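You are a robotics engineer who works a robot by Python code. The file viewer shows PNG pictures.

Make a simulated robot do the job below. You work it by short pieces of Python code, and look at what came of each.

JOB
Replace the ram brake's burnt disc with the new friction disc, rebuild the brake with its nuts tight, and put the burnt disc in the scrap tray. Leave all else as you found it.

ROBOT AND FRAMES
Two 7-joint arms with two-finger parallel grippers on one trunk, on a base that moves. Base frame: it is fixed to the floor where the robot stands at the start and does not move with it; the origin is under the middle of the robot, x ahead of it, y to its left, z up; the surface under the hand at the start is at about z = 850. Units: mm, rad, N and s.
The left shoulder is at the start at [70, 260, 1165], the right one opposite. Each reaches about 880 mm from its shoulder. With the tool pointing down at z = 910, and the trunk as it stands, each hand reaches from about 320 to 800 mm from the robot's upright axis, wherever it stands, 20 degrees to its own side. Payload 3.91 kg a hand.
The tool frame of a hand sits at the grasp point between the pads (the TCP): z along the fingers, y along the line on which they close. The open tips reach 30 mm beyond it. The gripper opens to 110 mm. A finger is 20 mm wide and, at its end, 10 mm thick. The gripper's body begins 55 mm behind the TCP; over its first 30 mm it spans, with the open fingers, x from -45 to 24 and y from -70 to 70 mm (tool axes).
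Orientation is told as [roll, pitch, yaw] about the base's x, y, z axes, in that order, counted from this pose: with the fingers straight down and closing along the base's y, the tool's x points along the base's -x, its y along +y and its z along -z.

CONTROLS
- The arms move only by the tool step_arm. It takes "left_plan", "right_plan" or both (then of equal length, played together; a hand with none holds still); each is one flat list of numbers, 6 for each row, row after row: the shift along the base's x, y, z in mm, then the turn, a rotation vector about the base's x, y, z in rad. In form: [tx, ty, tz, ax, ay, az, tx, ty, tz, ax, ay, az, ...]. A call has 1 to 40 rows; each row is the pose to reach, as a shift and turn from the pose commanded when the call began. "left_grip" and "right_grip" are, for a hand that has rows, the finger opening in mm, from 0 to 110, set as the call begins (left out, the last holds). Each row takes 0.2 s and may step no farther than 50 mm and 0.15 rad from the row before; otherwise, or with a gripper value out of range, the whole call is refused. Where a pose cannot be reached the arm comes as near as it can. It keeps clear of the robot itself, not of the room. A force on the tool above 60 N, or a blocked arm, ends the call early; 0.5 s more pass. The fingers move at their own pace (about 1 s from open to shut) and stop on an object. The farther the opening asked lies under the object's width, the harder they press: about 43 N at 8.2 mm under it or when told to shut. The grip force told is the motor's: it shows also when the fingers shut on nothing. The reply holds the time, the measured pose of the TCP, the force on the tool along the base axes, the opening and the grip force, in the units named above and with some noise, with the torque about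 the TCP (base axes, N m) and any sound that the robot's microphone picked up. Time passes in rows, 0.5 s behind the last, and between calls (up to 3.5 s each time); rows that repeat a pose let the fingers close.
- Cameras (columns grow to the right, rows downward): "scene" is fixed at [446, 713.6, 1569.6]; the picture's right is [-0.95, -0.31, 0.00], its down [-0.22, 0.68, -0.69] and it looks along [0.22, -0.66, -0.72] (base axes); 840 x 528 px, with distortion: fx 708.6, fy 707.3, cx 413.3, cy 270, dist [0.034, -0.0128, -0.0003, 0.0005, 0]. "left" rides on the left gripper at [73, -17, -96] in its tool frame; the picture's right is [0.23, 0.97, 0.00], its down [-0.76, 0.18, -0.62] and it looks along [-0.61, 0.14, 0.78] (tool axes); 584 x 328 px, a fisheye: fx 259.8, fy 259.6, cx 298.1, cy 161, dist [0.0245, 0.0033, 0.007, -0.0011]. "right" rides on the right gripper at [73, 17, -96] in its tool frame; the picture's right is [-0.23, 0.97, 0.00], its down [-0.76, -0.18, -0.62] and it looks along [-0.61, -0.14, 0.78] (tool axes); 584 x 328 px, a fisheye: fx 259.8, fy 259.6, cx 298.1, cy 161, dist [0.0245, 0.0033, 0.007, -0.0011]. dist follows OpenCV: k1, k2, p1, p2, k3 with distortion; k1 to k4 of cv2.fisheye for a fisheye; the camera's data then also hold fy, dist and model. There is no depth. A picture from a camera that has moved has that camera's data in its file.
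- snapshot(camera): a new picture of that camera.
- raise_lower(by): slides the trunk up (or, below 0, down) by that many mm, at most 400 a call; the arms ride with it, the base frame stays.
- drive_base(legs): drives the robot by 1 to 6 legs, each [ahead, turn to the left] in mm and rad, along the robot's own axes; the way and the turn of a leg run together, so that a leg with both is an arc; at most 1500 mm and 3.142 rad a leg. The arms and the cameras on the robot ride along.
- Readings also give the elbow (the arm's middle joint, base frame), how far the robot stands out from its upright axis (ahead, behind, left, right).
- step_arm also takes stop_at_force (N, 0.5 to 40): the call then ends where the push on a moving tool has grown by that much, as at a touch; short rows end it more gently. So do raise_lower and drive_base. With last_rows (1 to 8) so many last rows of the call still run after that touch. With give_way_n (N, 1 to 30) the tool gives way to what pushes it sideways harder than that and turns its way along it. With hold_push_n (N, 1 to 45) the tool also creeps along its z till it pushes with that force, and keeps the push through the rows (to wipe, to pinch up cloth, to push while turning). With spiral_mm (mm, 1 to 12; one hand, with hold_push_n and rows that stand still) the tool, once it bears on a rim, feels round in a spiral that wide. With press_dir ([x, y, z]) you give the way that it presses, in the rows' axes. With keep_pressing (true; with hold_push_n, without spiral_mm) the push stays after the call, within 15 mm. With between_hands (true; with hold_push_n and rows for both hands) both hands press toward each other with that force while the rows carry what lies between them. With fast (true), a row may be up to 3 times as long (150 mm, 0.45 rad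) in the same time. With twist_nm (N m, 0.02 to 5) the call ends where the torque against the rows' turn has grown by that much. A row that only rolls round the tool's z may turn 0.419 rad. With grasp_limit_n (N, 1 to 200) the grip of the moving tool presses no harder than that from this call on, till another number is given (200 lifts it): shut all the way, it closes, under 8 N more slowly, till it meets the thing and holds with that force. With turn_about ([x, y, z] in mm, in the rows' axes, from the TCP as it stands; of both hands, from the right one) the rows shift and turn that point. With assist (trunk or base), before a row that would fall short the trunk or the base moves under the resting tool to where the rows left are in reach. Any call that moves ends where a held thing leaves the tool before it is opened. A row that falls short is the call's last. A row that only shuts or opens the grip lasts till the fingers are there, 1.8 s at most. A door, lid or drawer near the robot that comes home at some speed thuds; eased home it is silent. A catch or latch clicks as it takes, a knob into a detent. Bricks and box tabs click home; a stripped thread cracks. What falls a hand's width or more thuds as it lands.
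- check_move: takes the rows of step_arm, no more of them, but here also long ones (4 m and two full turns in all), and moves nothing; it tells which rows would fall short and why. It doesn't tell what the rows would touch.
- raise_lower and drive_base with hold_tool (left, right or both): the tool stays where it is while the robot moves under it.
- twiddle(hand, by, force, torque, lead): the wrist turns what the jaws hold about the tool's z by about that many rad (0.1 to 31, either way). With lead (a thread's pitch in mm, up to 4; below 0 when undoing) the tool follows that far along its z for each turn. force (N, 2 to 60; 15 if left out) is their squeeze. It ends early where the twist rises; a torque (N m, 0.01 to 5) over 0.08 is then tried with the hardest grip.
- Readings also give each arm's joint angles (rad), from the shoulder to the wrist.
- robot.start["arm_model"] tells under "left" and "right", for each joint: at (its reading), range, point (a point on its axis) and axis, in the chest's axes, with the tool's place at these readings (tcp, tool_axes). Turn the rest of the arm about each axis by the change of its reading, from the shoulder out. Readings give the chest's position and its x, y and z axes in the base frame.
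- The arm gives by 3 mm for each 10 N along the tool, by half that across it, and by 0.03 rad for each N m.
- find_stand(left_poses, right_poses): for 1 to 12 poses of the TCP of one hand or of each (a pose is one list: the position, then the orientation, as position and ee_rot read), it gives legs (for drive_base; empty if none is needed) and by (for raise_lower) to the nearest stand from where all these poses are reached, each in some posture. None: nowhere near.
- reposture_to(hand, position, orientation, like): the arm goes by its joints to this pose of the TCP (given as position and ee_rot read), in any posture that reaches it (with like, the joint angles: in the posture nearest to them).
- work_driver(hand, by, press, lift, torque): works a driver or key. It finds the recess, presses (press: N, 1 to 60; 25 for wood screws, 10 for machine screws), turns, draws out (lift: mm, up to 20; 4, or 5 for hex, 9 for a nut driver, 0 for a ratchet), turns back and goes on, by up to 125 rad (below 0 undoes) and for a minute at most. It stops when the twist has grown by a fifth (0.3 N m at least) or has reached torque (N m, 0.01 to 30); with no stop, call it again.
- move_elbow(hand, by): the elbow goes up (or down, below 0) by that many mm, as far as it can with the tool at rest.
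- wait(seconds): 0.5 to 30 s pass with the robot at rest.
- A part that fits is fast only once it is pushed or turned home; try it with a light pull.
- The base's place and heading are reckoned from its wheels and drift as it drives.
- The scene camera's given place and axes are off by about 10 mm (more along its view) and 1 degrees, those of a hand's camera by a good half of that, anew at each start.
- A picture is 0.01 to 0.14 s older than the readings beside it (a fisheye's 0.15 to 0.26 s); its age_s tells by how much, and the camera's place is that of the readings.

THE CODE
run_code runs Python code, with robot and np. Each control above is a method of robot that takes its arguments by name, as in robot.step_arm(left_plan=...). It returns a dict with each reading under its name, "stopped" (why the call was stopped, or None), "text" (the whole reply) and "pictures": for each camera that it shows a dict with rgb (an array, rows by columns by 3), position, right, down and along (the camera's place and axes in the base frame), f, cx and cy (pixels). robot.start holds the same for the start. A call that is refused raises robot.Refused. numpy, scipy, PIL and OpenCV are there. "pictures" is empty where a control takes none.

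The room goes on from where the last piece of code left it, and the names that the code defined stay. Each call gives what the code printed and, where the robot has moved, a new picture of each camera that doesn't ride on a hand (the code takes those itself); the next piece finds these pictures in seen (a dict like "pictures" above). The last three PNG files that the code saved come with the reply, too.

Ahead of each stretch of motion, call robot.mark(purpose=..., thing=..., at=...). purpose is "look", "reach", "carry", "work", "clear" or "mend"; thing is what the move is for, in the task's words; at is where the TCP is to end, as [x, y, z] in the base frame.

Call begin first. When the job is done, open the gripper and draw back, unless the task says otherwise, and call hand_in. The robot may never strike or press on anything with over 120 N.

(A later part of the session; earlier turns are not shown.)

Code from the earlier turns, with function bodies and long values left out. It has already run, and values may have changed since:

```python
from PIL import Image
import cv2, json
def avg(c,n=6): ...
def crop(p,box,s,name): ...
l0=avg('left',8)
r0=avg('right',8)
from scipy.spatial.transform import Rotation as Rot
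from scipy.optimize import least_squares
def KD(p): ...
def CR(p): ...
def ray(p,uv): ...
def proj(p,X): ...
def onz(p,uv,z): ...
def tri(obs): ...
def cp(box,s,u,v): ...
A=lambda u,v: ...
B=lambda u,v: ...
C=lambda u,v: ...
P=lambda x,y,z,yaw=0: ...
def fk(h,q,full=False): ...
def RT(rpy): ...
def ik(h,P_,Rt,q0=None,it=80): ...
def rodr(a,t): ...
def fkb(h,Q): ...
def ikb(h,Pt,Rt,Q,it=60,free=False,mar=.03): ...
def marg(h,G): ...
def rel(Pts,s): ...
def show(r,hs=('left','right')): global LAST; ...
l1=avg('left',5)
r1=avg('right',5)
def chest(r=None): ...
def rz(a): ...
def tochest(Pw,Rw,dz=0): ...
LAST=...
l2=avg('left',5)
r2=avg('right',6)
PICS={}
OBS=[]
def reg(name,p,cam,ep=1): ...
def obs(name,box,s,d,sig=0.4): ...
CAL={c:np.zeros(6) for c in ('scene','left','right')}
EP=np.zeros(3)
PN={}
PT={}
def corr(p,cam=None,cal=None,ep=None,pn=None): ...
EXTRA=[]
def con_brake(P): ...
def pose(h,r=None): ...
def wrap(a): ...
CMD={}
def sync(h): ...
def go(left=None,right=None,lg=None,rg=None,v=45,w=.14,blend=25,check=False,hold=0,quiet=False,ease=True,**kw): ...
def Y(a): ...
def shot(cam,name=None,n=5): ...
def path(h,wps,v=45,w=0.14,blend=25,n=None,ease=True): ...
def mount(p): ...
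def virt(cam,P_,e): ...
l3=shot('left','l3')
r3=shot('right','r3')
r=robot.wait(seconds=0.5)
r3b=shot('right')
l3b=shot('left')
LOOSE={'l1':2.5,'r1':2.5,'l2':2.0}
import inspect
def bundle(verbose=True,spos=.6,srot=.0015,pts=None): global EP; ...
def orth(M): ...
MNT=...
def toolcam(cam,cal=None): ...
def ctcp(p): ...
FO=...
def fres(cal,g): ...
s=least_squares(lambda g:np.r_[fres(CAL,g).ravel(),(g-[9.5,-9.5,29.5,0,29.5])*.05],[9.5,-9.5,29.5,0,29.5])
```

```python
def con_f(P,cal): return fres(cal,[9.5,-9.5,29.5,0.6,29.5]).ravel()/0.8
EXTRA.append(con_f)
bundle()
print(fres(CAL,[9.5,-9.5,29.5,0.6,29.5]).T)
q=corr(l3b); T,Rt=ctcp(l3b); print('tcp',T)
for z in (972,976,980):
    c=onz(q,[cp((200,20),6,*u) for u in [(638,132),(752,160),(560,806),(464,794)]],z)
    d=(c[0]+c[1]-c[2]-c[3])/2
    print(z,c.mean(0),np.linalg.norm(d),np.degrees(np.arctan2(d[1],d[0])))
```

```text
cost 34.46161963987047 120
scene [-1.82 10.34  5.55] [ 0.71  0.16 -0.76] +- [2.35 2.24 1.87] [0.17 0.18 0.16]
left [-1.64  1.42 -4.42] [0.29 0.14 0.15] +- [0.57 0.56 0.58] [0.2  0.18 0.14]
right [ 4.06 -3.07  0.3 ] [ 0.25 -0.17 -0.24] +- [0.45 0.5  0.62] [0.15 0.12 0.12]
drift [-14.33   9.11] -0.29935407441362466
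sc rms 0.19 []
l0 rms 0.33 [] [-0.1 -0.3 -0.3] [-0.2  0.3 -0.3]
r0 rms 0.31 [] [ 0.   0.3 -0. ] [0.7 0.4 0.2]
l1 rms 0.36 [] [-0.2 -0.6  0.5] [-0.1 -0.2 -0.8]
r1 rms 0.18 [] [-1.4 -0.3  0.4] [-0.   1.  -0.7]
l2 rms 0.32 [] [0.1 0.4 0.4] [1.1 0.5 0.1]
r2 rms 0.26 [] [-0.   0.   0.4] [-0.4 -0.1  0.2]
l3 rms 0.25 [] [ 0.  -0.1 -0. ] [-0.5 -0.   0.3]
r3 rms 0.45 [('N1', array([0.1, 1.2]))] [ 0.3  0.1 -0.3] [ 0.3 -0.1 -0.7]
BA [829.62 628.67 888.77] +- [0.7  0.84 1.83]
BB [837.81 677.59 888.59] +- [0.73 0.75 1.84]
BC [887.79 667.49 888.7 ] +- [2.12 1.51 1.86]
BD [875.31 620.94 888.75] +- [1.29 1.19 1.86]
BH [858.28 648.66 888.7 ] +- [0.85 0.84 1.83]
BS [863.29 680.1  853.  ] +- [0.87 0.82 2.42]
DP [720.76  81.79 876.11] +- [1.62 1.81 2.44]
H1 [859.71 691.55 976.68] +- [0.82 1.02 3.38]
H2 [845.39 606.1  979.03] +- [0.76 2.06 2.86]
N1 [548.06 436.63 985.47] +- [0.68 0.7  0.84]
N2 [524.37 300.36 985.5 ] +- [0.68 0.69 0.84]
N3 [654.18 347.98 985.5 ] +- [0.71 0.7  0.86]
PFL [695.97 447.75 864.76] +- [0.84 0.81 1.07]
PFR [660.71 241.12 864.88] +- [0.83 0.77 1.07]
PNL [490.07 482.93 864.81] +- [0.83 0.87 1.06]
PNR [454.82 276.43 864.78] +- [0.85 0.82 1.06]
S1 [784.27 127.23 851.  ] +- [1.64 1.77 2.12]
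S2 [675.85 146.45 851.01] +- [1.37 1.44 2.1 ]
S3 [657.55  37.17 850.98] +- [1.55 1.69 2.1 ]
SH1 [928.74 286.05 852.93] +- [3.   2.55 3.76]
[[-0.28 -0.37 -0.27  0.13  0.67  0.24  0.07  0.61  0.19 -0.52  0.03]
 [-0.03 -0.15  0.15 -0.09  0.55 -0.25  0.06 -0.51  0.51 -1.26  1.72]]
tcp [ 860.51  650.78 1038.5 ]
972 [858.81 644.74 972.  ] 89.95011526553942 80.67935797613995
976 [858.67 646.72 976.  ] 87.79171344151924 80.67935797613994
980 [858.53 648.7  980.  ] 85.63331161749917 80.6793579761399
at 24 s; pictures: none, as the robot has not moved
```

```python
OFF={'left':np.zeros(3),'right':np.zeros(3)}
def shot(cam,name=None,n=5,settle=True):
    global LAST,SETTLED
    if settle and SETTLED!=LAST['t']:
        LAST=robot.wait(seconds=0.5); SETTLED=LAST['t']
    p=avg(cam,n); p['cam']=cam
    if cam!='scene':
        p['tcp'],p['rpy']=pose(cam); p['w']=LAST[cam+'_grip_width']; p['T'],p['Rt']=ctcp(p); p['cmd']=[CMD[cam][0].copy(),CMD[cam][1].copy()]
        p['off']=p['T']-CMD[cam][0]
    if name: reg(name,p,cam)
    return p
SETTLED=LAST['t']
OFF['left']=T-CMD['left'][0]; print(OFF)
def W(h,p,yaw): return (np.array(p,float)-OFF[h],Y(yaw) if np.ndim(yaw)==0 else np.array(yaw,float))
def here(h,d=(0,0,0),dyaw=0): return (CMD[h][0]+np.array(d,float),CMD[h][1]+[0,0,dyaw])
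go(left=[W('left',[858.5,648.3,1010],-1.733),W('left',[858.5,648.3,968],-1.733)],v=22)
l4=shot('left'); print(l4['T'])
crop(l4,(180,20,440,240),5,'a.png')
```

```text
{'left': array([-0.49,  0.78, -1.5 ]), 'right': array([0., 0., 0.])}
left [858.8, 648.0, 968.8] [-0.003, -0.005, -1.728] F [0.2, 0.4, 0.2] T [-0.02, 0.02, 0.0] w 50.1 0.1 q [1.604, 0.271, -2.239, 0.744, -1.112, 0.496, 0.469]
left joints allow a turn about the tool's z of: [3.665, -3.142]
  meas-cmd [-0.19  0.48 -0.7 ] [-3. -5.  5.]
[859.65 646.66 970.87]
at 26 s; pictures: scene, a.png
```

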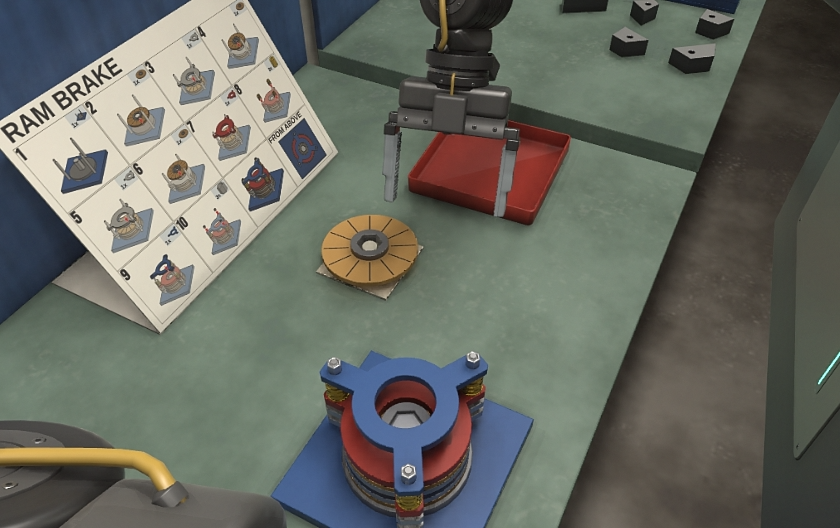

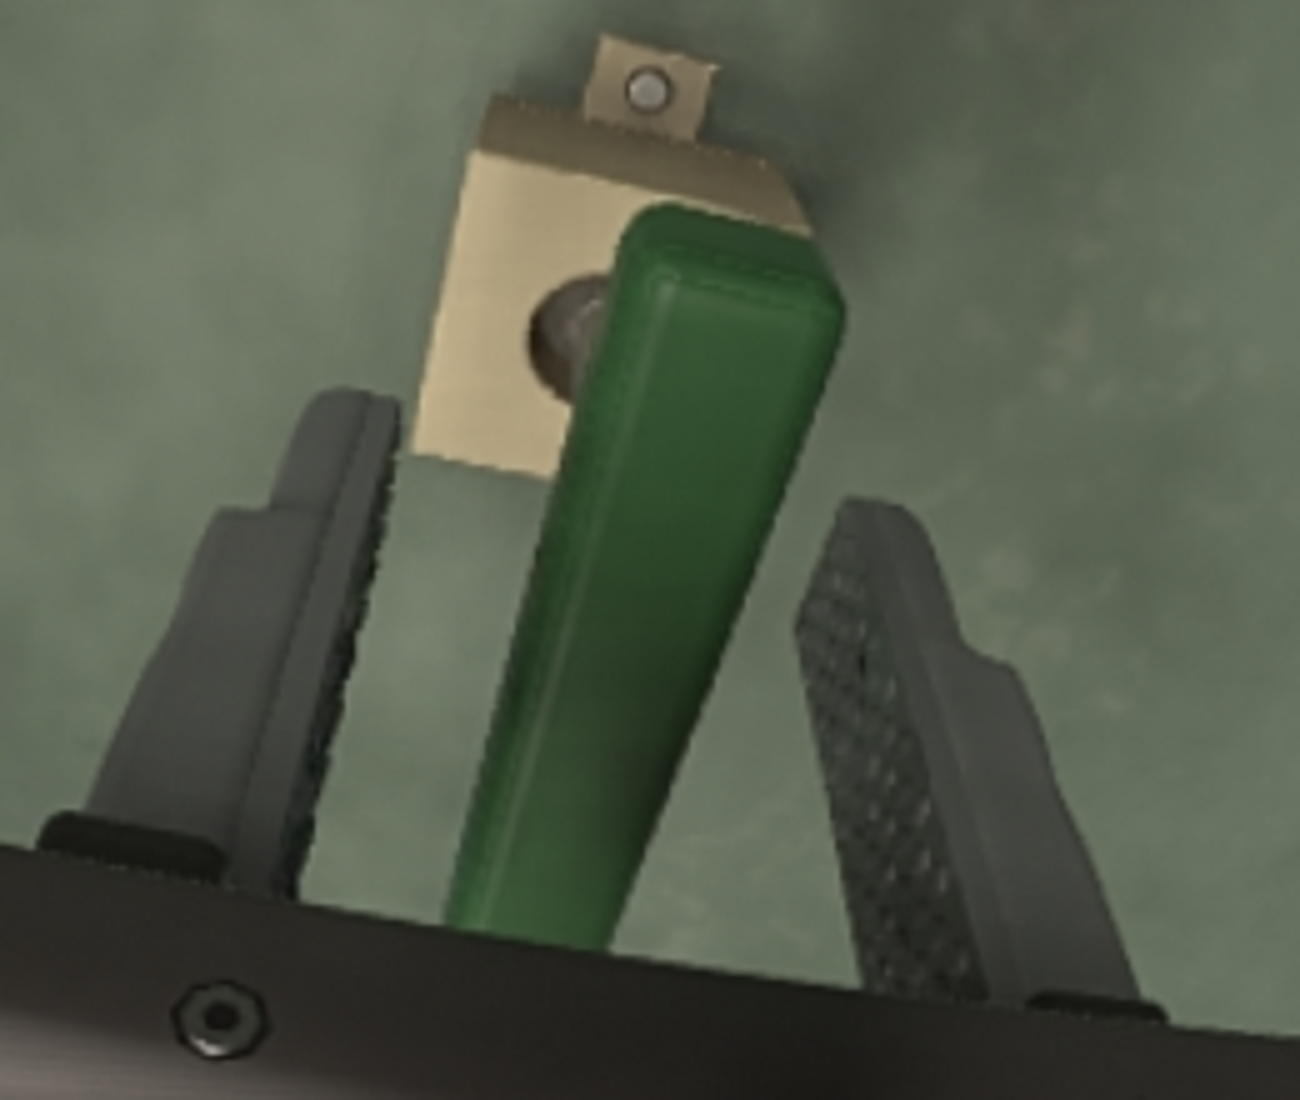

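```python
reg('l4',l4,'left')
obs('l4',(180,20),5,dict(BB=(470,150),BA=(411,452),BS=(649,90),H1=(668,282,.9)),.3)
LOOSE.update(l4=3,l3=1.5)
bundle(pts=['BH','H1','H2','BA','BB','BS'])
for p in (l3b,l4): 
    p['name']='l3' if p is l3b else 'l4'
    print(p['T'] if 'T' in p else ctcp(p)[0],p['tcp'],ctcp(p)[0]+PN[p['name']][:3]*0, ctcp(p)[0])
T4,R4=ctcp(l4)
print('H mid in tool',R4.T@((PT['H1']+PT['H2'])/2-T4),'hole',R4.T@(PT['BH']-T4))
```

```text
cost 35.87275144911692 128
scene [-1.78 10.34  5.69] [ 0.69  0.16 -0.79] +- [2.36 2.24 1.88] [0.17 0.18 0.16]
left [-1.59  1.3  -4.41] [0.34 0.16 0.13] +- [0.57 0.56 0.58] [0.2  0.19 0.14]
right [ 4.06 -3.12  0.27] [ 0.28 -0.16 -0.25] +- [0.46 0.5  0.62] [0.15 0.12 0.12]
drift [-14.25   9.1 ] -0.2970525258315314
sc rms 0.19 []
l0 rms 0.32 [] [-0.1 -0.3 -0.2] [-0.3  0.3 -0.3]
r0 rms 0.31 [] [ 0.   0.3 -0. ] [0.8 0.4 0.3]
l1 rms 0.36 [] [-0.  -0.7  0.7] [-0.2 -0.5 -1. ]
r1 rms 0.18 [] [-1.3 -0.3  0.5] [-0.   1.1 -0.9]
l2 rms 0.32 [] [0.2 0.2 0.5] [1.  0.3 0.1]
r2 rms 0.26 [] [-0.1 -0.   0.4] [-0.5 -0.1  0.2]
l3 rms 0.25 [] [ 0.  -0.3  0.1] [-1.   0.1  0.7]
r3 rms 0.44 [('N1', array([0.1, 1.2]))] [ 0.3  0.1 -0.2] [ 0.3 -0.2 -0.7]
l4 rms 0.11 [] [-0.4  1.4 -1.7] [ 0.5 -0.5 -0.8]
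BH [858.23 648.39 889.43] +- [0.93 0.9  1.8 ]
H1 [859.83 691.22 977.07] +- [0.88 1.05 2.82]
H2 [845.41 605.82 979.3 ] +- [0.87 2.11 2.9 ]
BA [829.66 628.43 889.48] +- [0.78 0.9  1.8 ]
BB [837.73 677.19 889.35] +- [0.81 0.81 1.82]
BS [863.34 679.8  853.63] +- [0.96 0.88 2.4 ]
[ 860.55  650.52 1038.66] [ 860.   649.3 1037.8] [ 860.55  650.52 1038.66] [ 860.55  650.52 1038.66]
[859.65 646.66 970.87] [858.9 648.1 969.1] [859.25 648.1  969.13] [859.25 648.1  969.13]
H mid in tool [-0.66 -6.64 -9.03] hole [ 0.44 -0.8  79.7 ]
at 26 s; pictures: none, as the robot has not moved
```

```python
def fuse(p,wr=.6):
    if p.get('fused'): return
    p['name0']=p.get('name'); n=p.pop('name',None)
    T,Rt=ctcp(p); Rr=RT(p['rpy']); Rt=orth(Rt+Rr); T=wr*p['tcp']+(1-wr)*T
    R=MNT[p['cam']][1]@Rt.T
    p.update(position=T+Rt@MNT[p['cam']][0],right=R[0],down=R[1],along=R[2],T=T,Rt=Rt,fused=True,Tcam=ctcp(p)[0])
    if n: p['name']=n; PN.pop(n,None)
st=robot.start
for p,h in ((l0,'left'),(r0,'right')): p['tcp'],p['rpy']=pose(h,st)
l1['tcp'],l1['rpy']=np.array([623.7,754.0,1091.5]),np.array([0,-.001,-.051]); r1['tcp'],r1['rpy']=np.array([485.4,372.0,1159.8]),np.array([0,0,-.052])
for p in (l0,r0,l1,r1,l2,r2,l3b,r3b,l4): fuse(p)
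def shot(cam,name=None,n=5,settle=True):
    global LAST,SETTLED
    if settle and SETTLED!=LAST['t']:
        LAST=robot.wait(seconds=0.5); SETTLED=LAST['t']
    p=avg(cam,n); p['cam']=cam
    if cam!='scene':
        p['tcp'],p['rpy']=pose(cam); p['w']=LAST[cam+'_grip_width']; fuse(p); p['cmd']=[CMD[cam][0].copy(),CMD[cam][1].copy()]
        p['off']=p['T']-CMD[cam][0]
    if name: reg(name,p,cam)
    return p
LOOSE.update(l4=1,l3=1,l1=2,r1=2,l2=1.5)
def grip(h,w,**kw):
    r=robot.step_arm(**{h+'_plan':[0]*6,h+'_grip':w},**kw); show(r,(h,)); return r
WR_GRASP=(CMD['left'][0].copy(),CMD['left'][1].copy())
grip('left',0)
robot.mark(purpose='carry',thing='socket wrench to the first nut',at=[548,437,1110])
go(left=[here('left',(0,0,60))],v=14,stop_at_force=15)
l5=shot('left'); r5=shot('right')
crop(l5,(180,20,440,240),5,'a.png'); crop(r5,(160,150,260,250),10,'b.png')
```

```text
left [858.4, 647.7, 968.9] [-0.001, -0.005, -1.728] F [0.2, -0.8, 0.9] T [-0.05, 0.02, -0.04] w 17.7 42.6 q [1.604, 0.274, -2.236, 0.749, -1.112, 0.492, 0.473]
left [859.3, 648.8, 1028.5] [-0.001, -0.005, -1.728] F [-0.5, -0.5, -1.1] T [0.0, 0.0, 0.01] w 17.3 42.8 q [1.714, 0.293, -2.213, 0.813, -1.204, 0.51, 0.461]
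left joints allow a turn about the tool's z of: [3.665, -2.793]
  meas-cmd [ 0.31  1.28 -1.  ] [-1. -5.  5.]
at 30 s; pictures: scene, a.png, b.png
```

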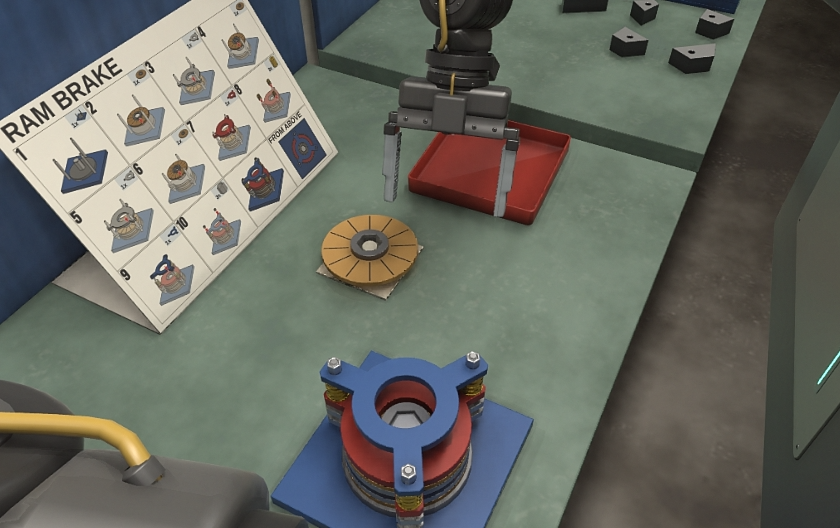

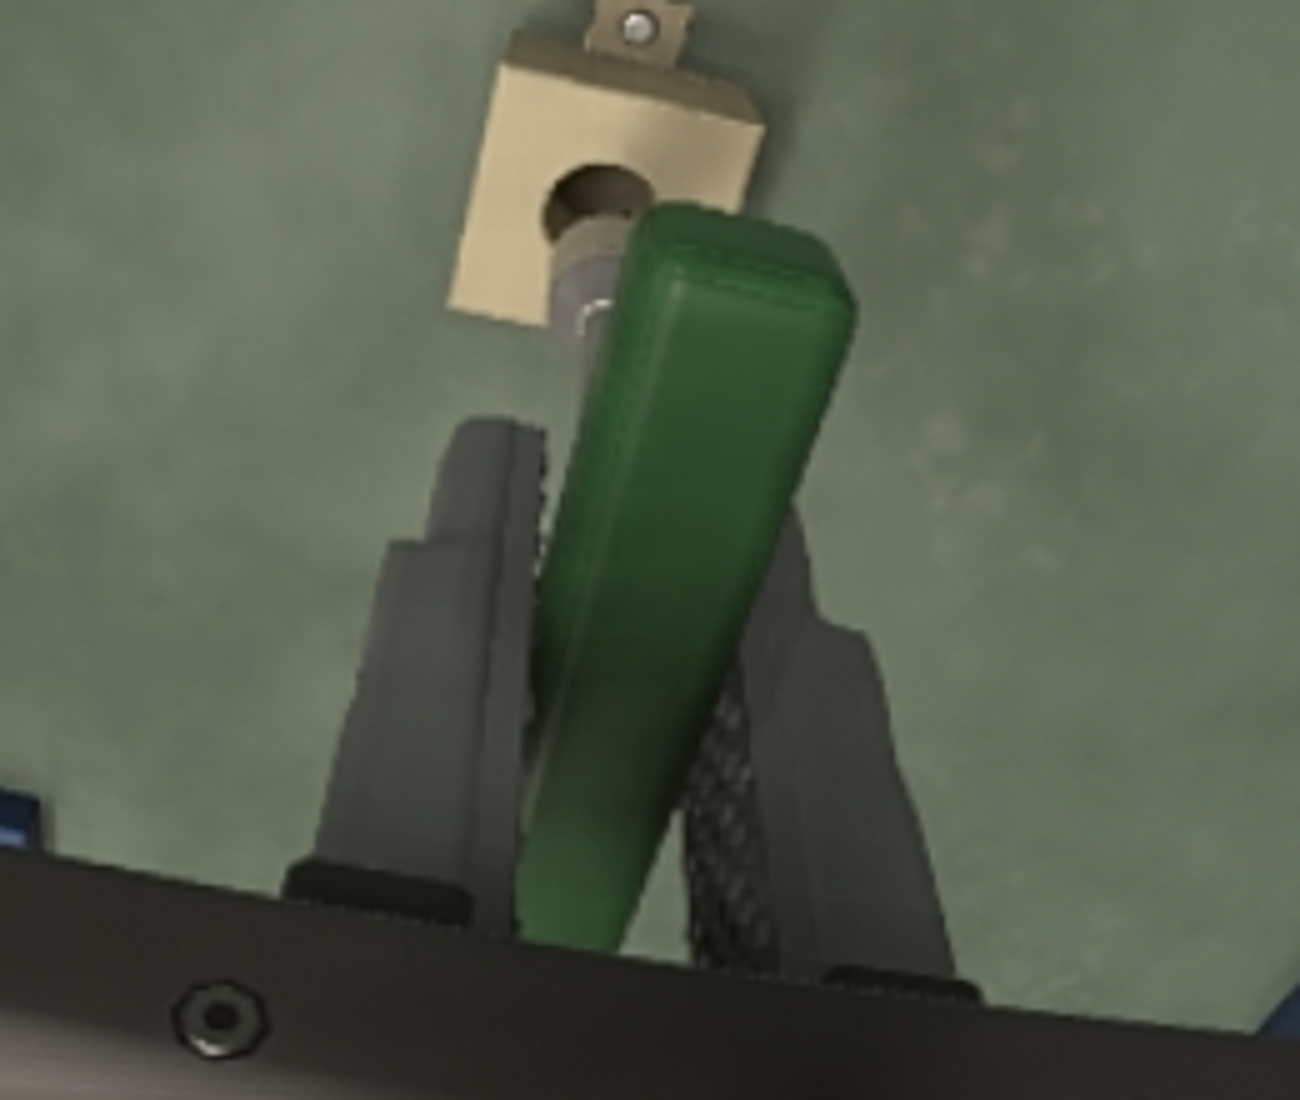

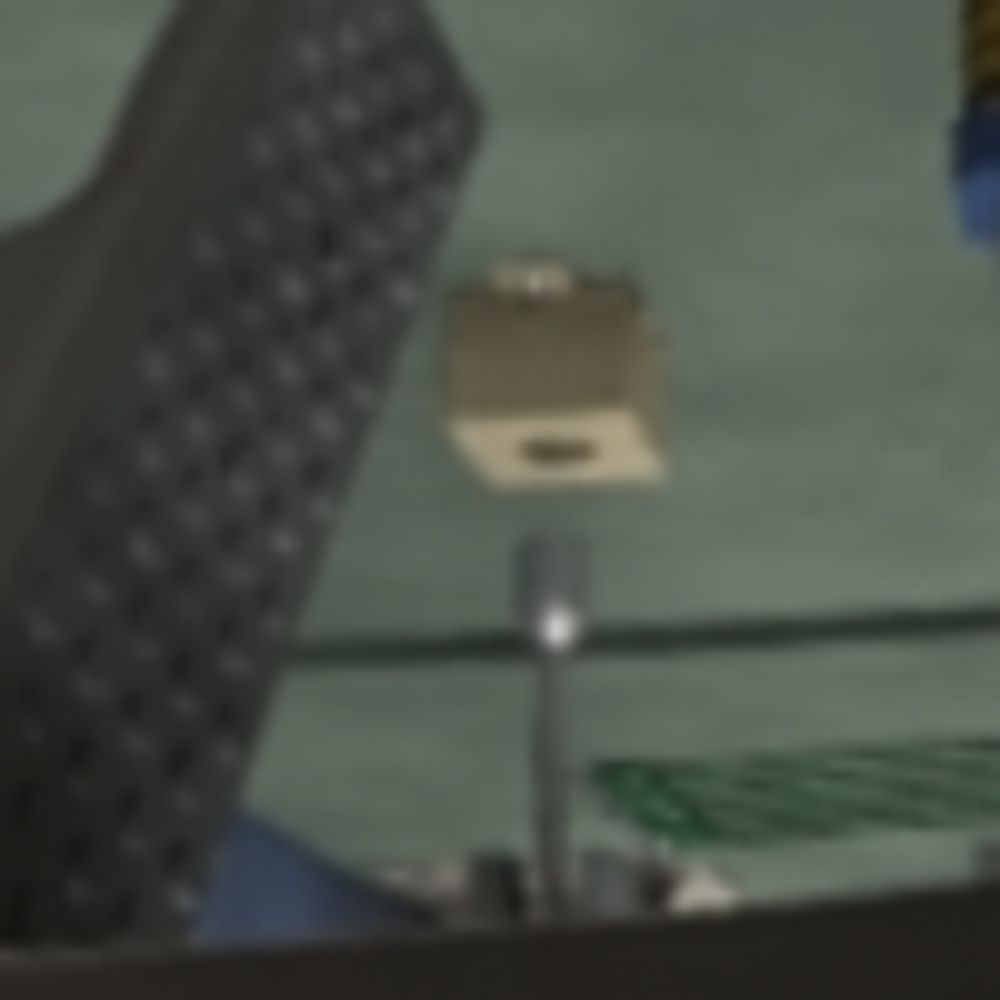

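```python
OFF['left']=np.zeros(3)
args=dict(left=[W('left',[840,635,1110],-1.85),W('left',[600,470,1150],-3.1),W('left',[548,436.6,1135],-3.3),W('left',[548,436.6,1115],-3.3)])
go(**args,check=True)
go(**args,v=36)
l6=shot('left'); r6=shot('right'); sc6=shot('scene')
print(l6['T'],l6['Tcam'],l6['tcp'])
crop(l6,(180,0,440,220),5,'a.png'); crop(r6,(310,150,380,230),14,'b.png')
```

```text
15 rows: every row is in reach
left [549.9, 435.6, 1115.7] [-0.001, -0.006, 2.988] F [-0.4, -0.6, -0.3] T [-0.02, 0.01, 0.0] w 17.3 42.8 q [2.028, 0.208, -1.864, 2.262, -1.136, 0.23, 0.363]
left joints allow a turn about the tool's z of: [3.316, -2.618]
  meas-cmd [ 1.9 -1.   0.7] [-1. -6.  5.]
[ 549.83  435.52 1116.27] [ 549.27  434.66 1116.67] [ 550.2  436.1 1116. ]
at 34 s; pictures: scene, a.png, b.png
```

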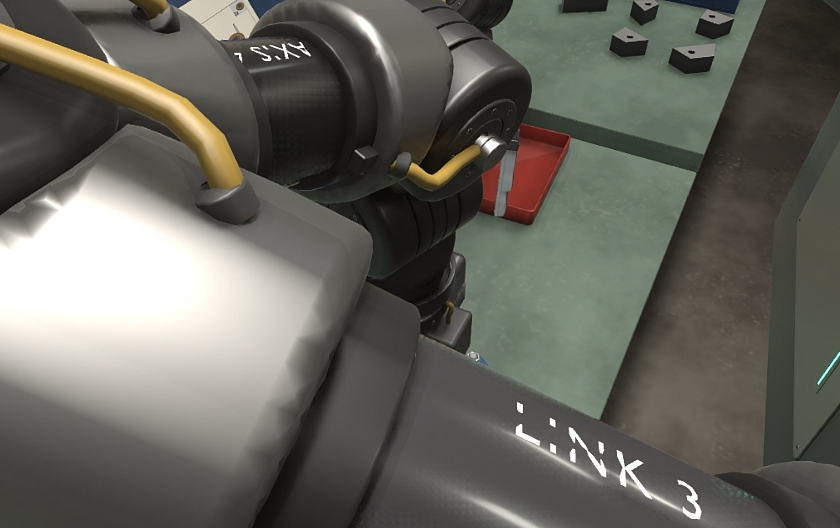

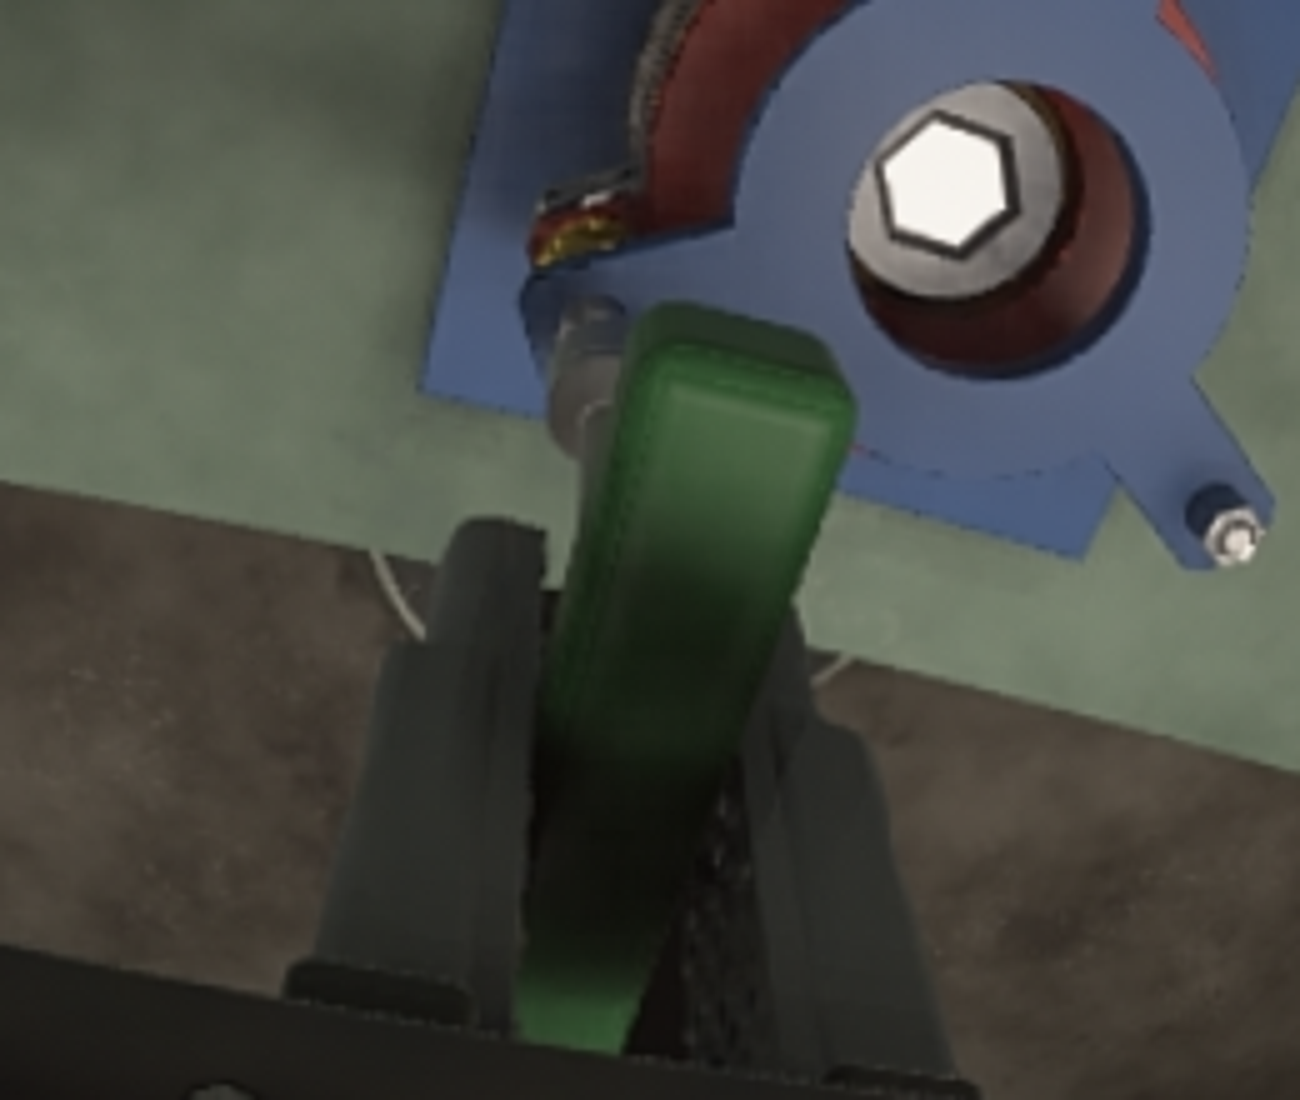

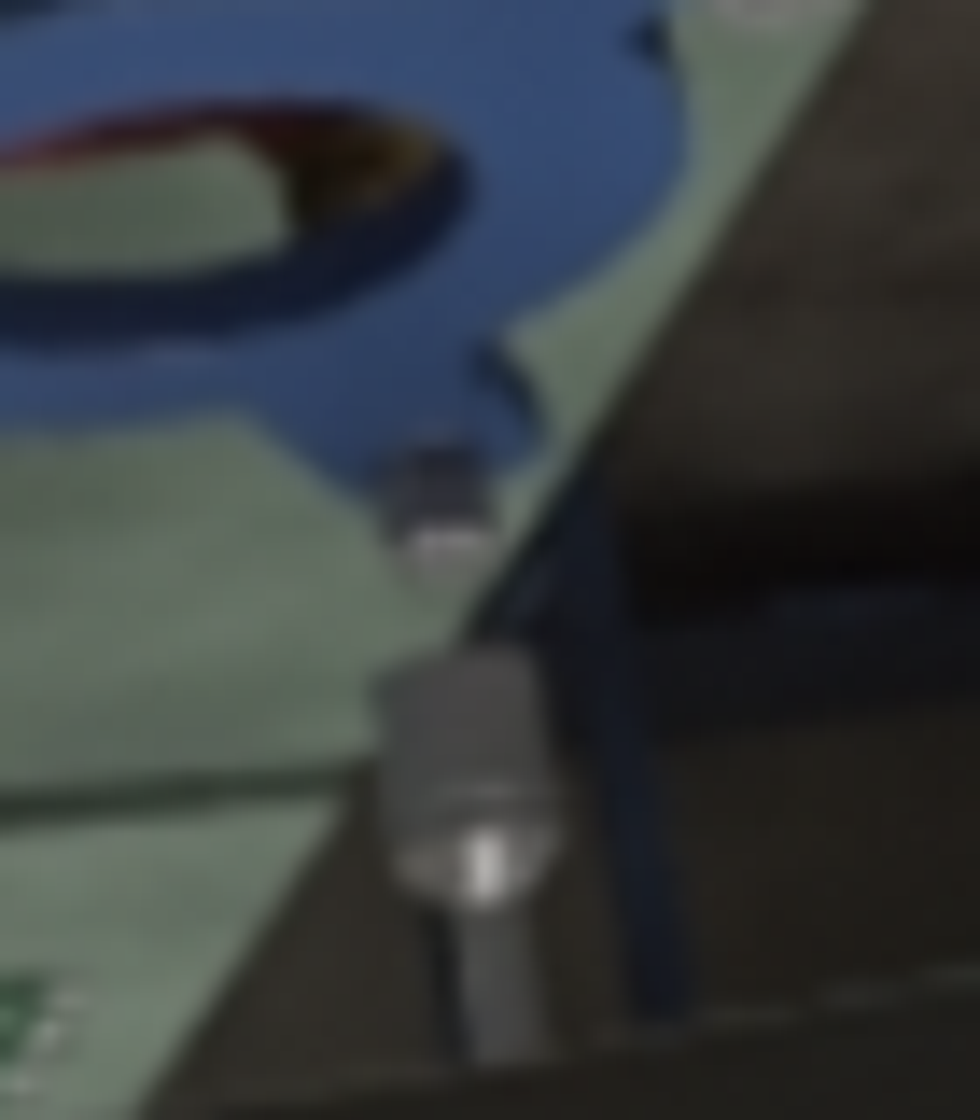

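```python
from PIL import ImageDraw
reg('l6',l6,'left'); reg('l5',l5,'left'); reg('r6',r6,'right')
obs('l6',(180,0),5,dict(N2=(1237,538),PNL=(420,391),PNR=(1083,561)),.35)
obs('l5',(180,20),5,dict(BB=(502,63),BA=(448,305),BS=(637,27),BC=(766,125),BH=(599,212,.5)),.3)
obs('r6',(220,50),7,dict(N2=(1024,683),N3=(321,899),PFR=(131,56),PNR=(1228,48)),.6)
obs('r6',(310,150),14,dict(N1=(449,566)),.5)
obs('r6',(160,150),10,dict(BH=(556,452),BA=(634,411),BD=(447,423),BB=(669,478),BC=(492,490)),.6)
OBS[:]=[o for o in OBS if not (o[0]=='r3' and o[1]=='N1')]
bundle(spos=.6,pts=['N1','N2','N3','BH','PNL','PNR','PFL','PFR'])
def circ(c,r,n=48,R=None,a0=0):
    t=np.linspace(0,2*np.pi,n+1)+a0; P_=np.c_[r*np.cos(t),r*np.sin(t),0*t]
    return np.array(c)+(P_ if R is None else P_@R.T)
def ovl(p,box,s,curves,name,gain=1.0,raw=False):
    q=p if raw else corr(p); im=Image.fromarray(np.clip(255*(p['rgb']/255.)**(1/gain),0,255).astype(np.uint8)).crop(box); im=im.resize((int(im.width*s),int(im.height*s)),Image.BICUBIC); d=ImageDraw.Draw(im)
    for c in curves:
        col='red'
        if isinstance(c,tuple): c,col=c
        uv=(proj(q,np.array(c).reshape(-1,3))-box[:2]+.5)*s-.5
        if len(uv)==1: x,y=uv[0]; d.line([x-5,y,x+5,y],fill=col); d.line([x,y-5,x,y+5],fill=col)
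        else: d.line([tuple(u) for u in uv],fill=col,width=1)
    if name: im.save(name)
    return im
T6,R6=ctcp(l6); T6=T6+PN['l6'][:3]*0; print(T6)
def sock(T,R,o,L=114.5): return [circ(T+R@[o[0],o[1],L-k],9.5,R=R) for k in (0,18)]+[np.array([T+R@[o[0],o[1],L],T+R@[0,0,20]])]
cs=sock(T6,R6,(0,0))+[(circ(PT['N1']-[0,0,k],7.2),'yellow') for k in (0,12)]
ovl(l6,(275,45,325,105),20,cs,'a.png',1.5); ovl(r6,(325,170,365,225),20,cs,'b.png',1.5)
```

```text
cost 45.567753353058706 162
scene [-1.67  9.66  5.38] [ 0.71  0.18 -0.76] +- [2.12 2.07 1.71] [0.16 0.16 0.14]
left [-1.64  1.35 -4.32] [0.31 0.11 0.2 ] +- [0.45 0.42 0.55] [0.14 0.13 0.1 ]
right [ 4.15 -3.    0.54] [ 0.24 -0.14 -0.2 ] +- [0.41 0.45 0.58] [0.11 0.09 0.1 ]
drift [-13.26   9.93] -0.33360856927579174
sc rms 0.18 []
l0 rms 0.33 [] [-0.2 -0.1  0.1] [-0.1  0.2 -0.2]
r0 rms 0.31 [] [0.1 0.2 0.1] [ 0.4  0.1 -0.2]
l1 rms 0.40 [] [-0.3 -0.3  0. ] [-0.7  1.1  0.7]
r1 rms 0.19 [] [-1.3 -1.1  0.5] [-0.7  1.  -0.8]
l2 rms 0.42 [] [-0.   0.2  0.5] [ 0.4  0.4 -0.9]
r2 rms 0.24 [] [0.1 0.1 0.3] [ 0.1 -0.3  0.3]
l3 rms 0.28 [] [ 0.2  0.1 -0. ] [-0.1 -0.2  0.4]
r3 rms 0.20 [] [ 0.2  0.1 -0.3] [-0.3 -0.  -0.6]
l4 rms 0.18 [] [ 0.   0.6 -0.7] [ 0.8 -0.1 -0.2]
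l6 rms 0.16 [] [ 0.1 -0.1 -0.4] [ 0.  -0.4  0.4]
l5 rms 0.28 [] [-0.  -1.2  0.5] [-1.6 -0.1  0.1]
r6 rms 0.39 [('N1', array([-0.1, -1. ]))] [-0.1  0.2  0.1] [ 0.6 -0.4  0.3]
N1 [548.11 436.43 986.21] +- [0.48 0.56 0.61]
N2 [524.49 300.11 986.16] +- [0.48 0.54 0.6 ]
N3 [654.3  347.79 986.18] +- [0.49 0.56 0.62]
BH [858.05 648.24 887.55] +- [0.54 0.63 1.18]
PNL [490.38 482.75 865.42] +- [0.56 0.62 0.78]
PNR [455.06 276.21 865.39] +- [0.61 0.63 0.78]
PFL [696.11 447.52 865.36] +- [0.57 0.62 0.8 ]
PFR [660.82 240.88 865.51] +- [0.61 0.6  0.79]
[ 549.93  435.44 1115.8 ]
at 34 s; pictures: a.png, b.png
```

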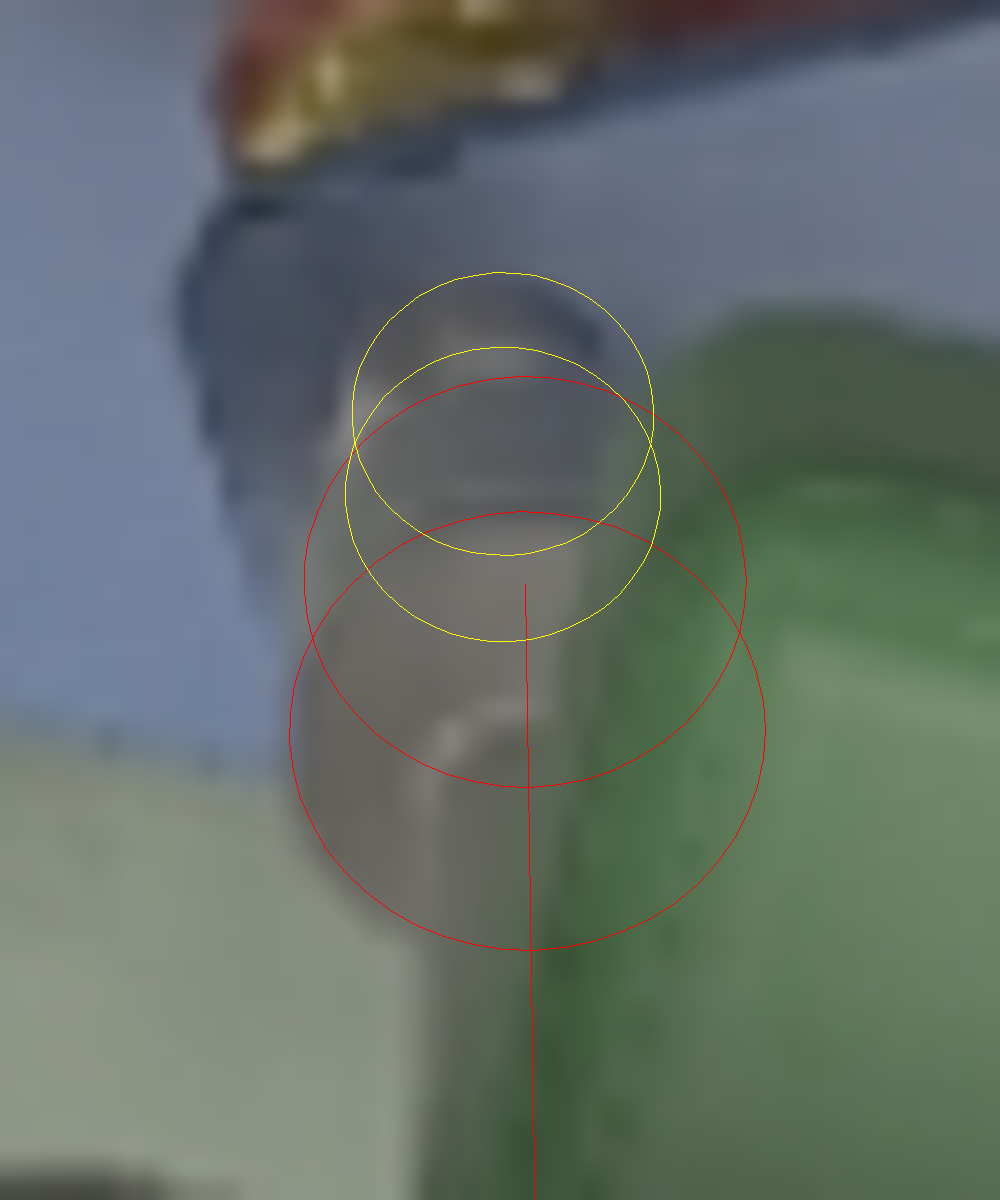

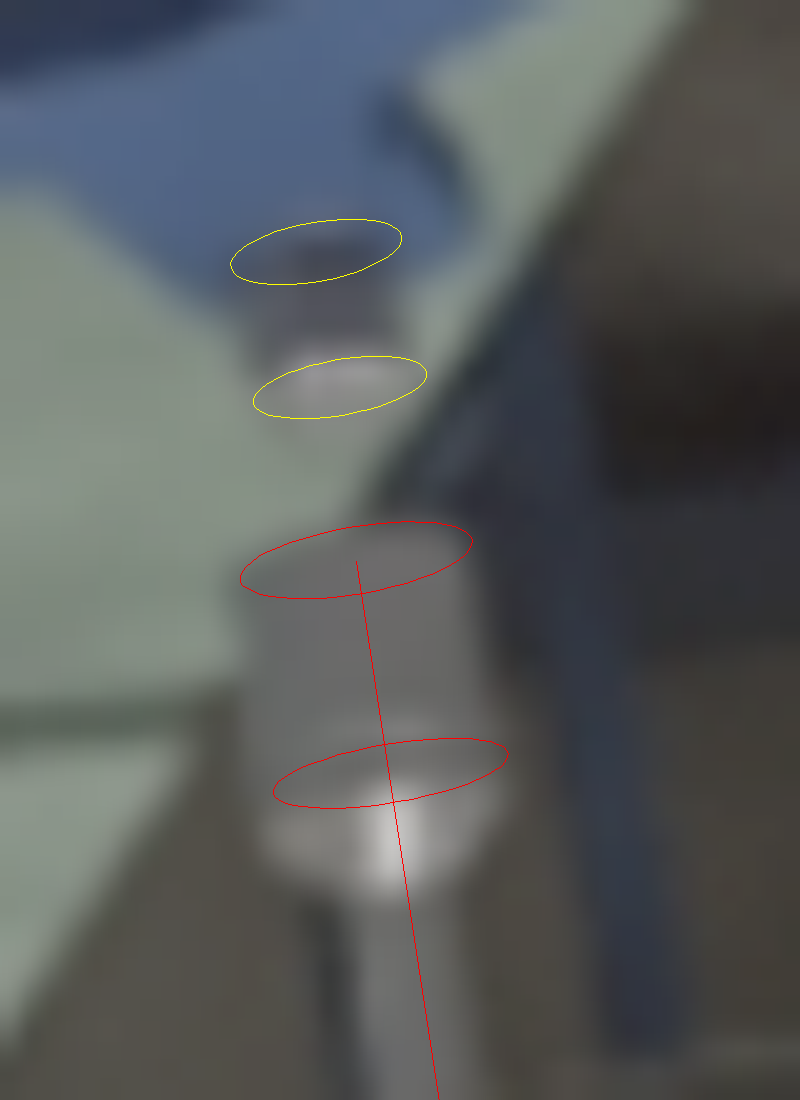

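```python
CMD['left'][1]=CMD['left'][1]+np.array([-.001,-.0055,.005])
CMD['left'][0]=T6.copy()
TIP=np.array([0.5,0,114.5])
def tcp_for(tip,yaw): return np.array(tip)-RT([0,0,yaw])@TIP
robot.mark(purpose='work',thing='loosen nut 1 with the socket wrench',at=[548,436,1090])
n1=PT['N1']+[0.3,0,0]
go(left=[(tcp_for(n1+[0,0,5],-3.311),Y(-3.311)),(tcp_for(n1+[0,0,-10],-3.311),Y(-3.311))],v=3,blend=2,stop_at_force=4)
```

```text
STOPPED: stopped in row 7 (left hand): the force on the tool changed by as much as was asked; the commanded pose now lies on the row's line, as far along as the tool got
left [545.5, 436.6, 1101.4] [0.004, 0.006, 2.972] F [-1.0, -0.1, 0.6] T [0.03, 0.02, 0.0] w 17.3 43.0 q [1.998, 0.202, -1.876, 2.283, -1.136, 0.175, 0.367]
left joints allow a turn about the tool's z of: [3.316, -2.618]|stopped in row 7 (left hand): the force on the tool changed by as much as was asked; the commanded pose now lies on the row's line, as far along as the tool got
at 36 s; pictures: scene
```

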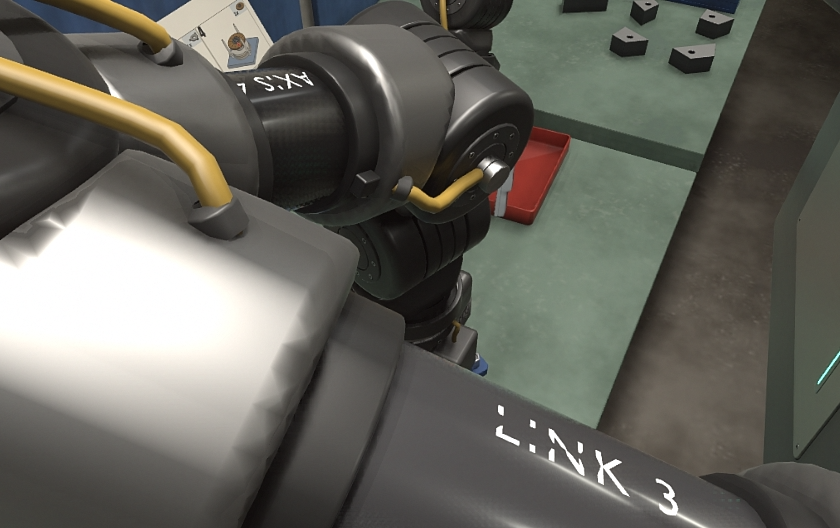

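```python
l7=shot('left'); r7=shot('right'); show(LAST,('left',))
T7,R7=ctcp(l7); print(T7,T7+R7@TIP)
def sock(T,R,o=(0.5,0),L=114.5): return [circ(T+R@[o[0],o[1],L-k],10,R=R) for k in (0,18)]+[np.array([T+R@[o[0],o[1],L],T+R@[0,0,20]])]
cs=sock(T7,R7)+[(circ(PT['N1']-[0,0,k],7.2),'yellow') for k in (0,12)]
ovl(l7,(275,45,325,105),20,cs,'a.png',1.5); ovl(r7,(325,170,365,225),20,cs,'b.png',1.5)
```

```text
left [545.5, 436.6, 1101.4] [0.004, 0.006, 2.972] F [0.5, 1.0, -0.3] T [0.0, 0.04, -0.01] w 17.3 42.8 q [1.998, 0.202, -1.876, 2.285, -1.136, 0.175, 0.367]
[ 545.59  436.48 1101.63] [546.65 435.92 987.13]
at 37 s; pictures: scene, a.png, b.png
```

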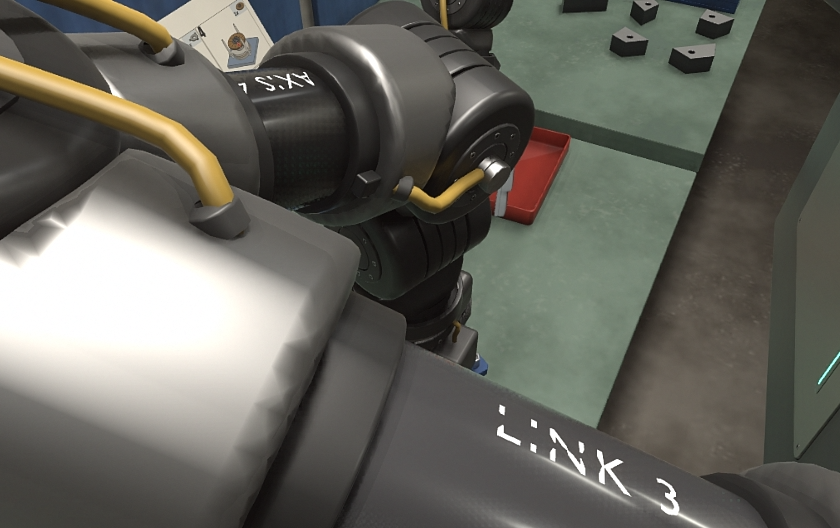

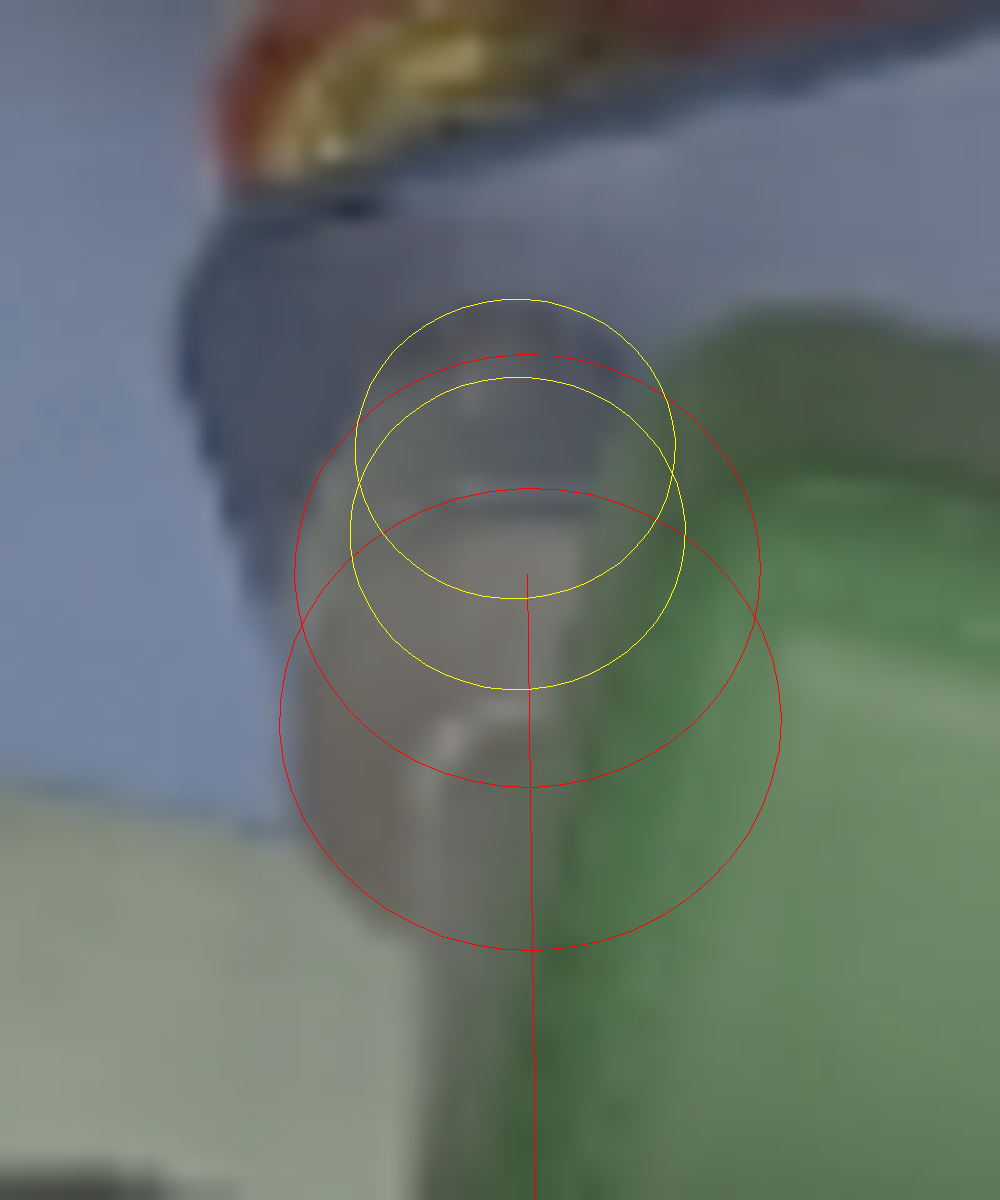

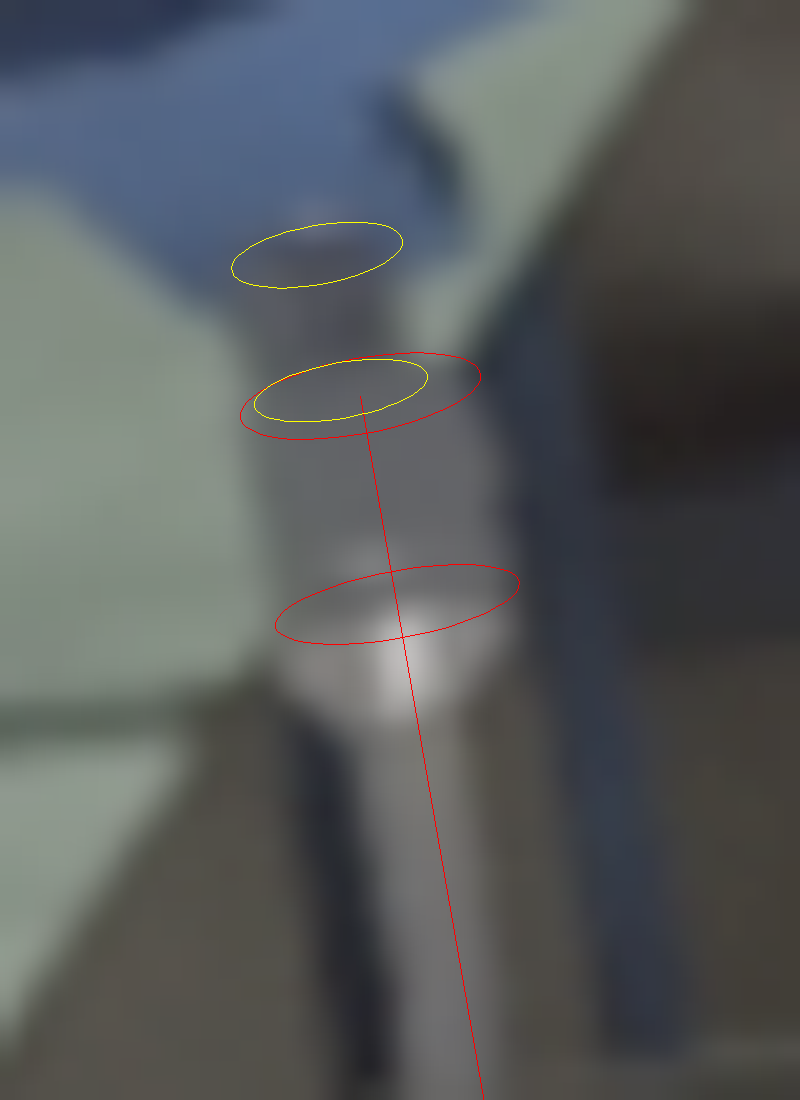

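```python
CMD['left']=[np.array([545.55,436.55,1101.4]),np.array([0.001,0.0055,-3.311])]
go(left=[(np.array([547.8,436.7,1102.2]),Y(-3.311)),(np.array([547.8,436.7,1091]),Y(-3.311))],v=1.6,blend=.5,stop_at_force=5,ease=False)
l8=shot('left'); r8=shot('right')
T8,R8=ctcp(l8); print(T8,T8+R8@TIP)
cs=sock(T8,R8)+[(circ(PT['N1']-[0,0,k],7.2),'yellow') for k in (0,12)]
ovl(r8,(325,170,365,225),14,cs,'b.png',1.5)
```

```text
STOPPED: stopped in row 5 (left hand): the force on the tool changed by as much as was asked; the commanded pose now lies on the row's line, as far along as the tool got
left [548.9, 436.6, 1101.3] [-0.003, 0.003, 2.968] F [0.2, 0.4, 0.1] T [0.04, 0.03, -0.01] w 17.3 43.2 q [1.997, 0.202, -1.88, 2.272, -1.14, 0.182, 0.351]
left joints allow a turn about the tool's z of: [3.316, -2.618]|stopped in row 5 (left hand): the force on the tool changed by as much as was asked; the commanded pose now lies on the row's line, as far along as the tool got
[ 548.53  437.03 1101.72] [549.4  436.96 987.22]
at 39 s; pictures: scene, b.png
```

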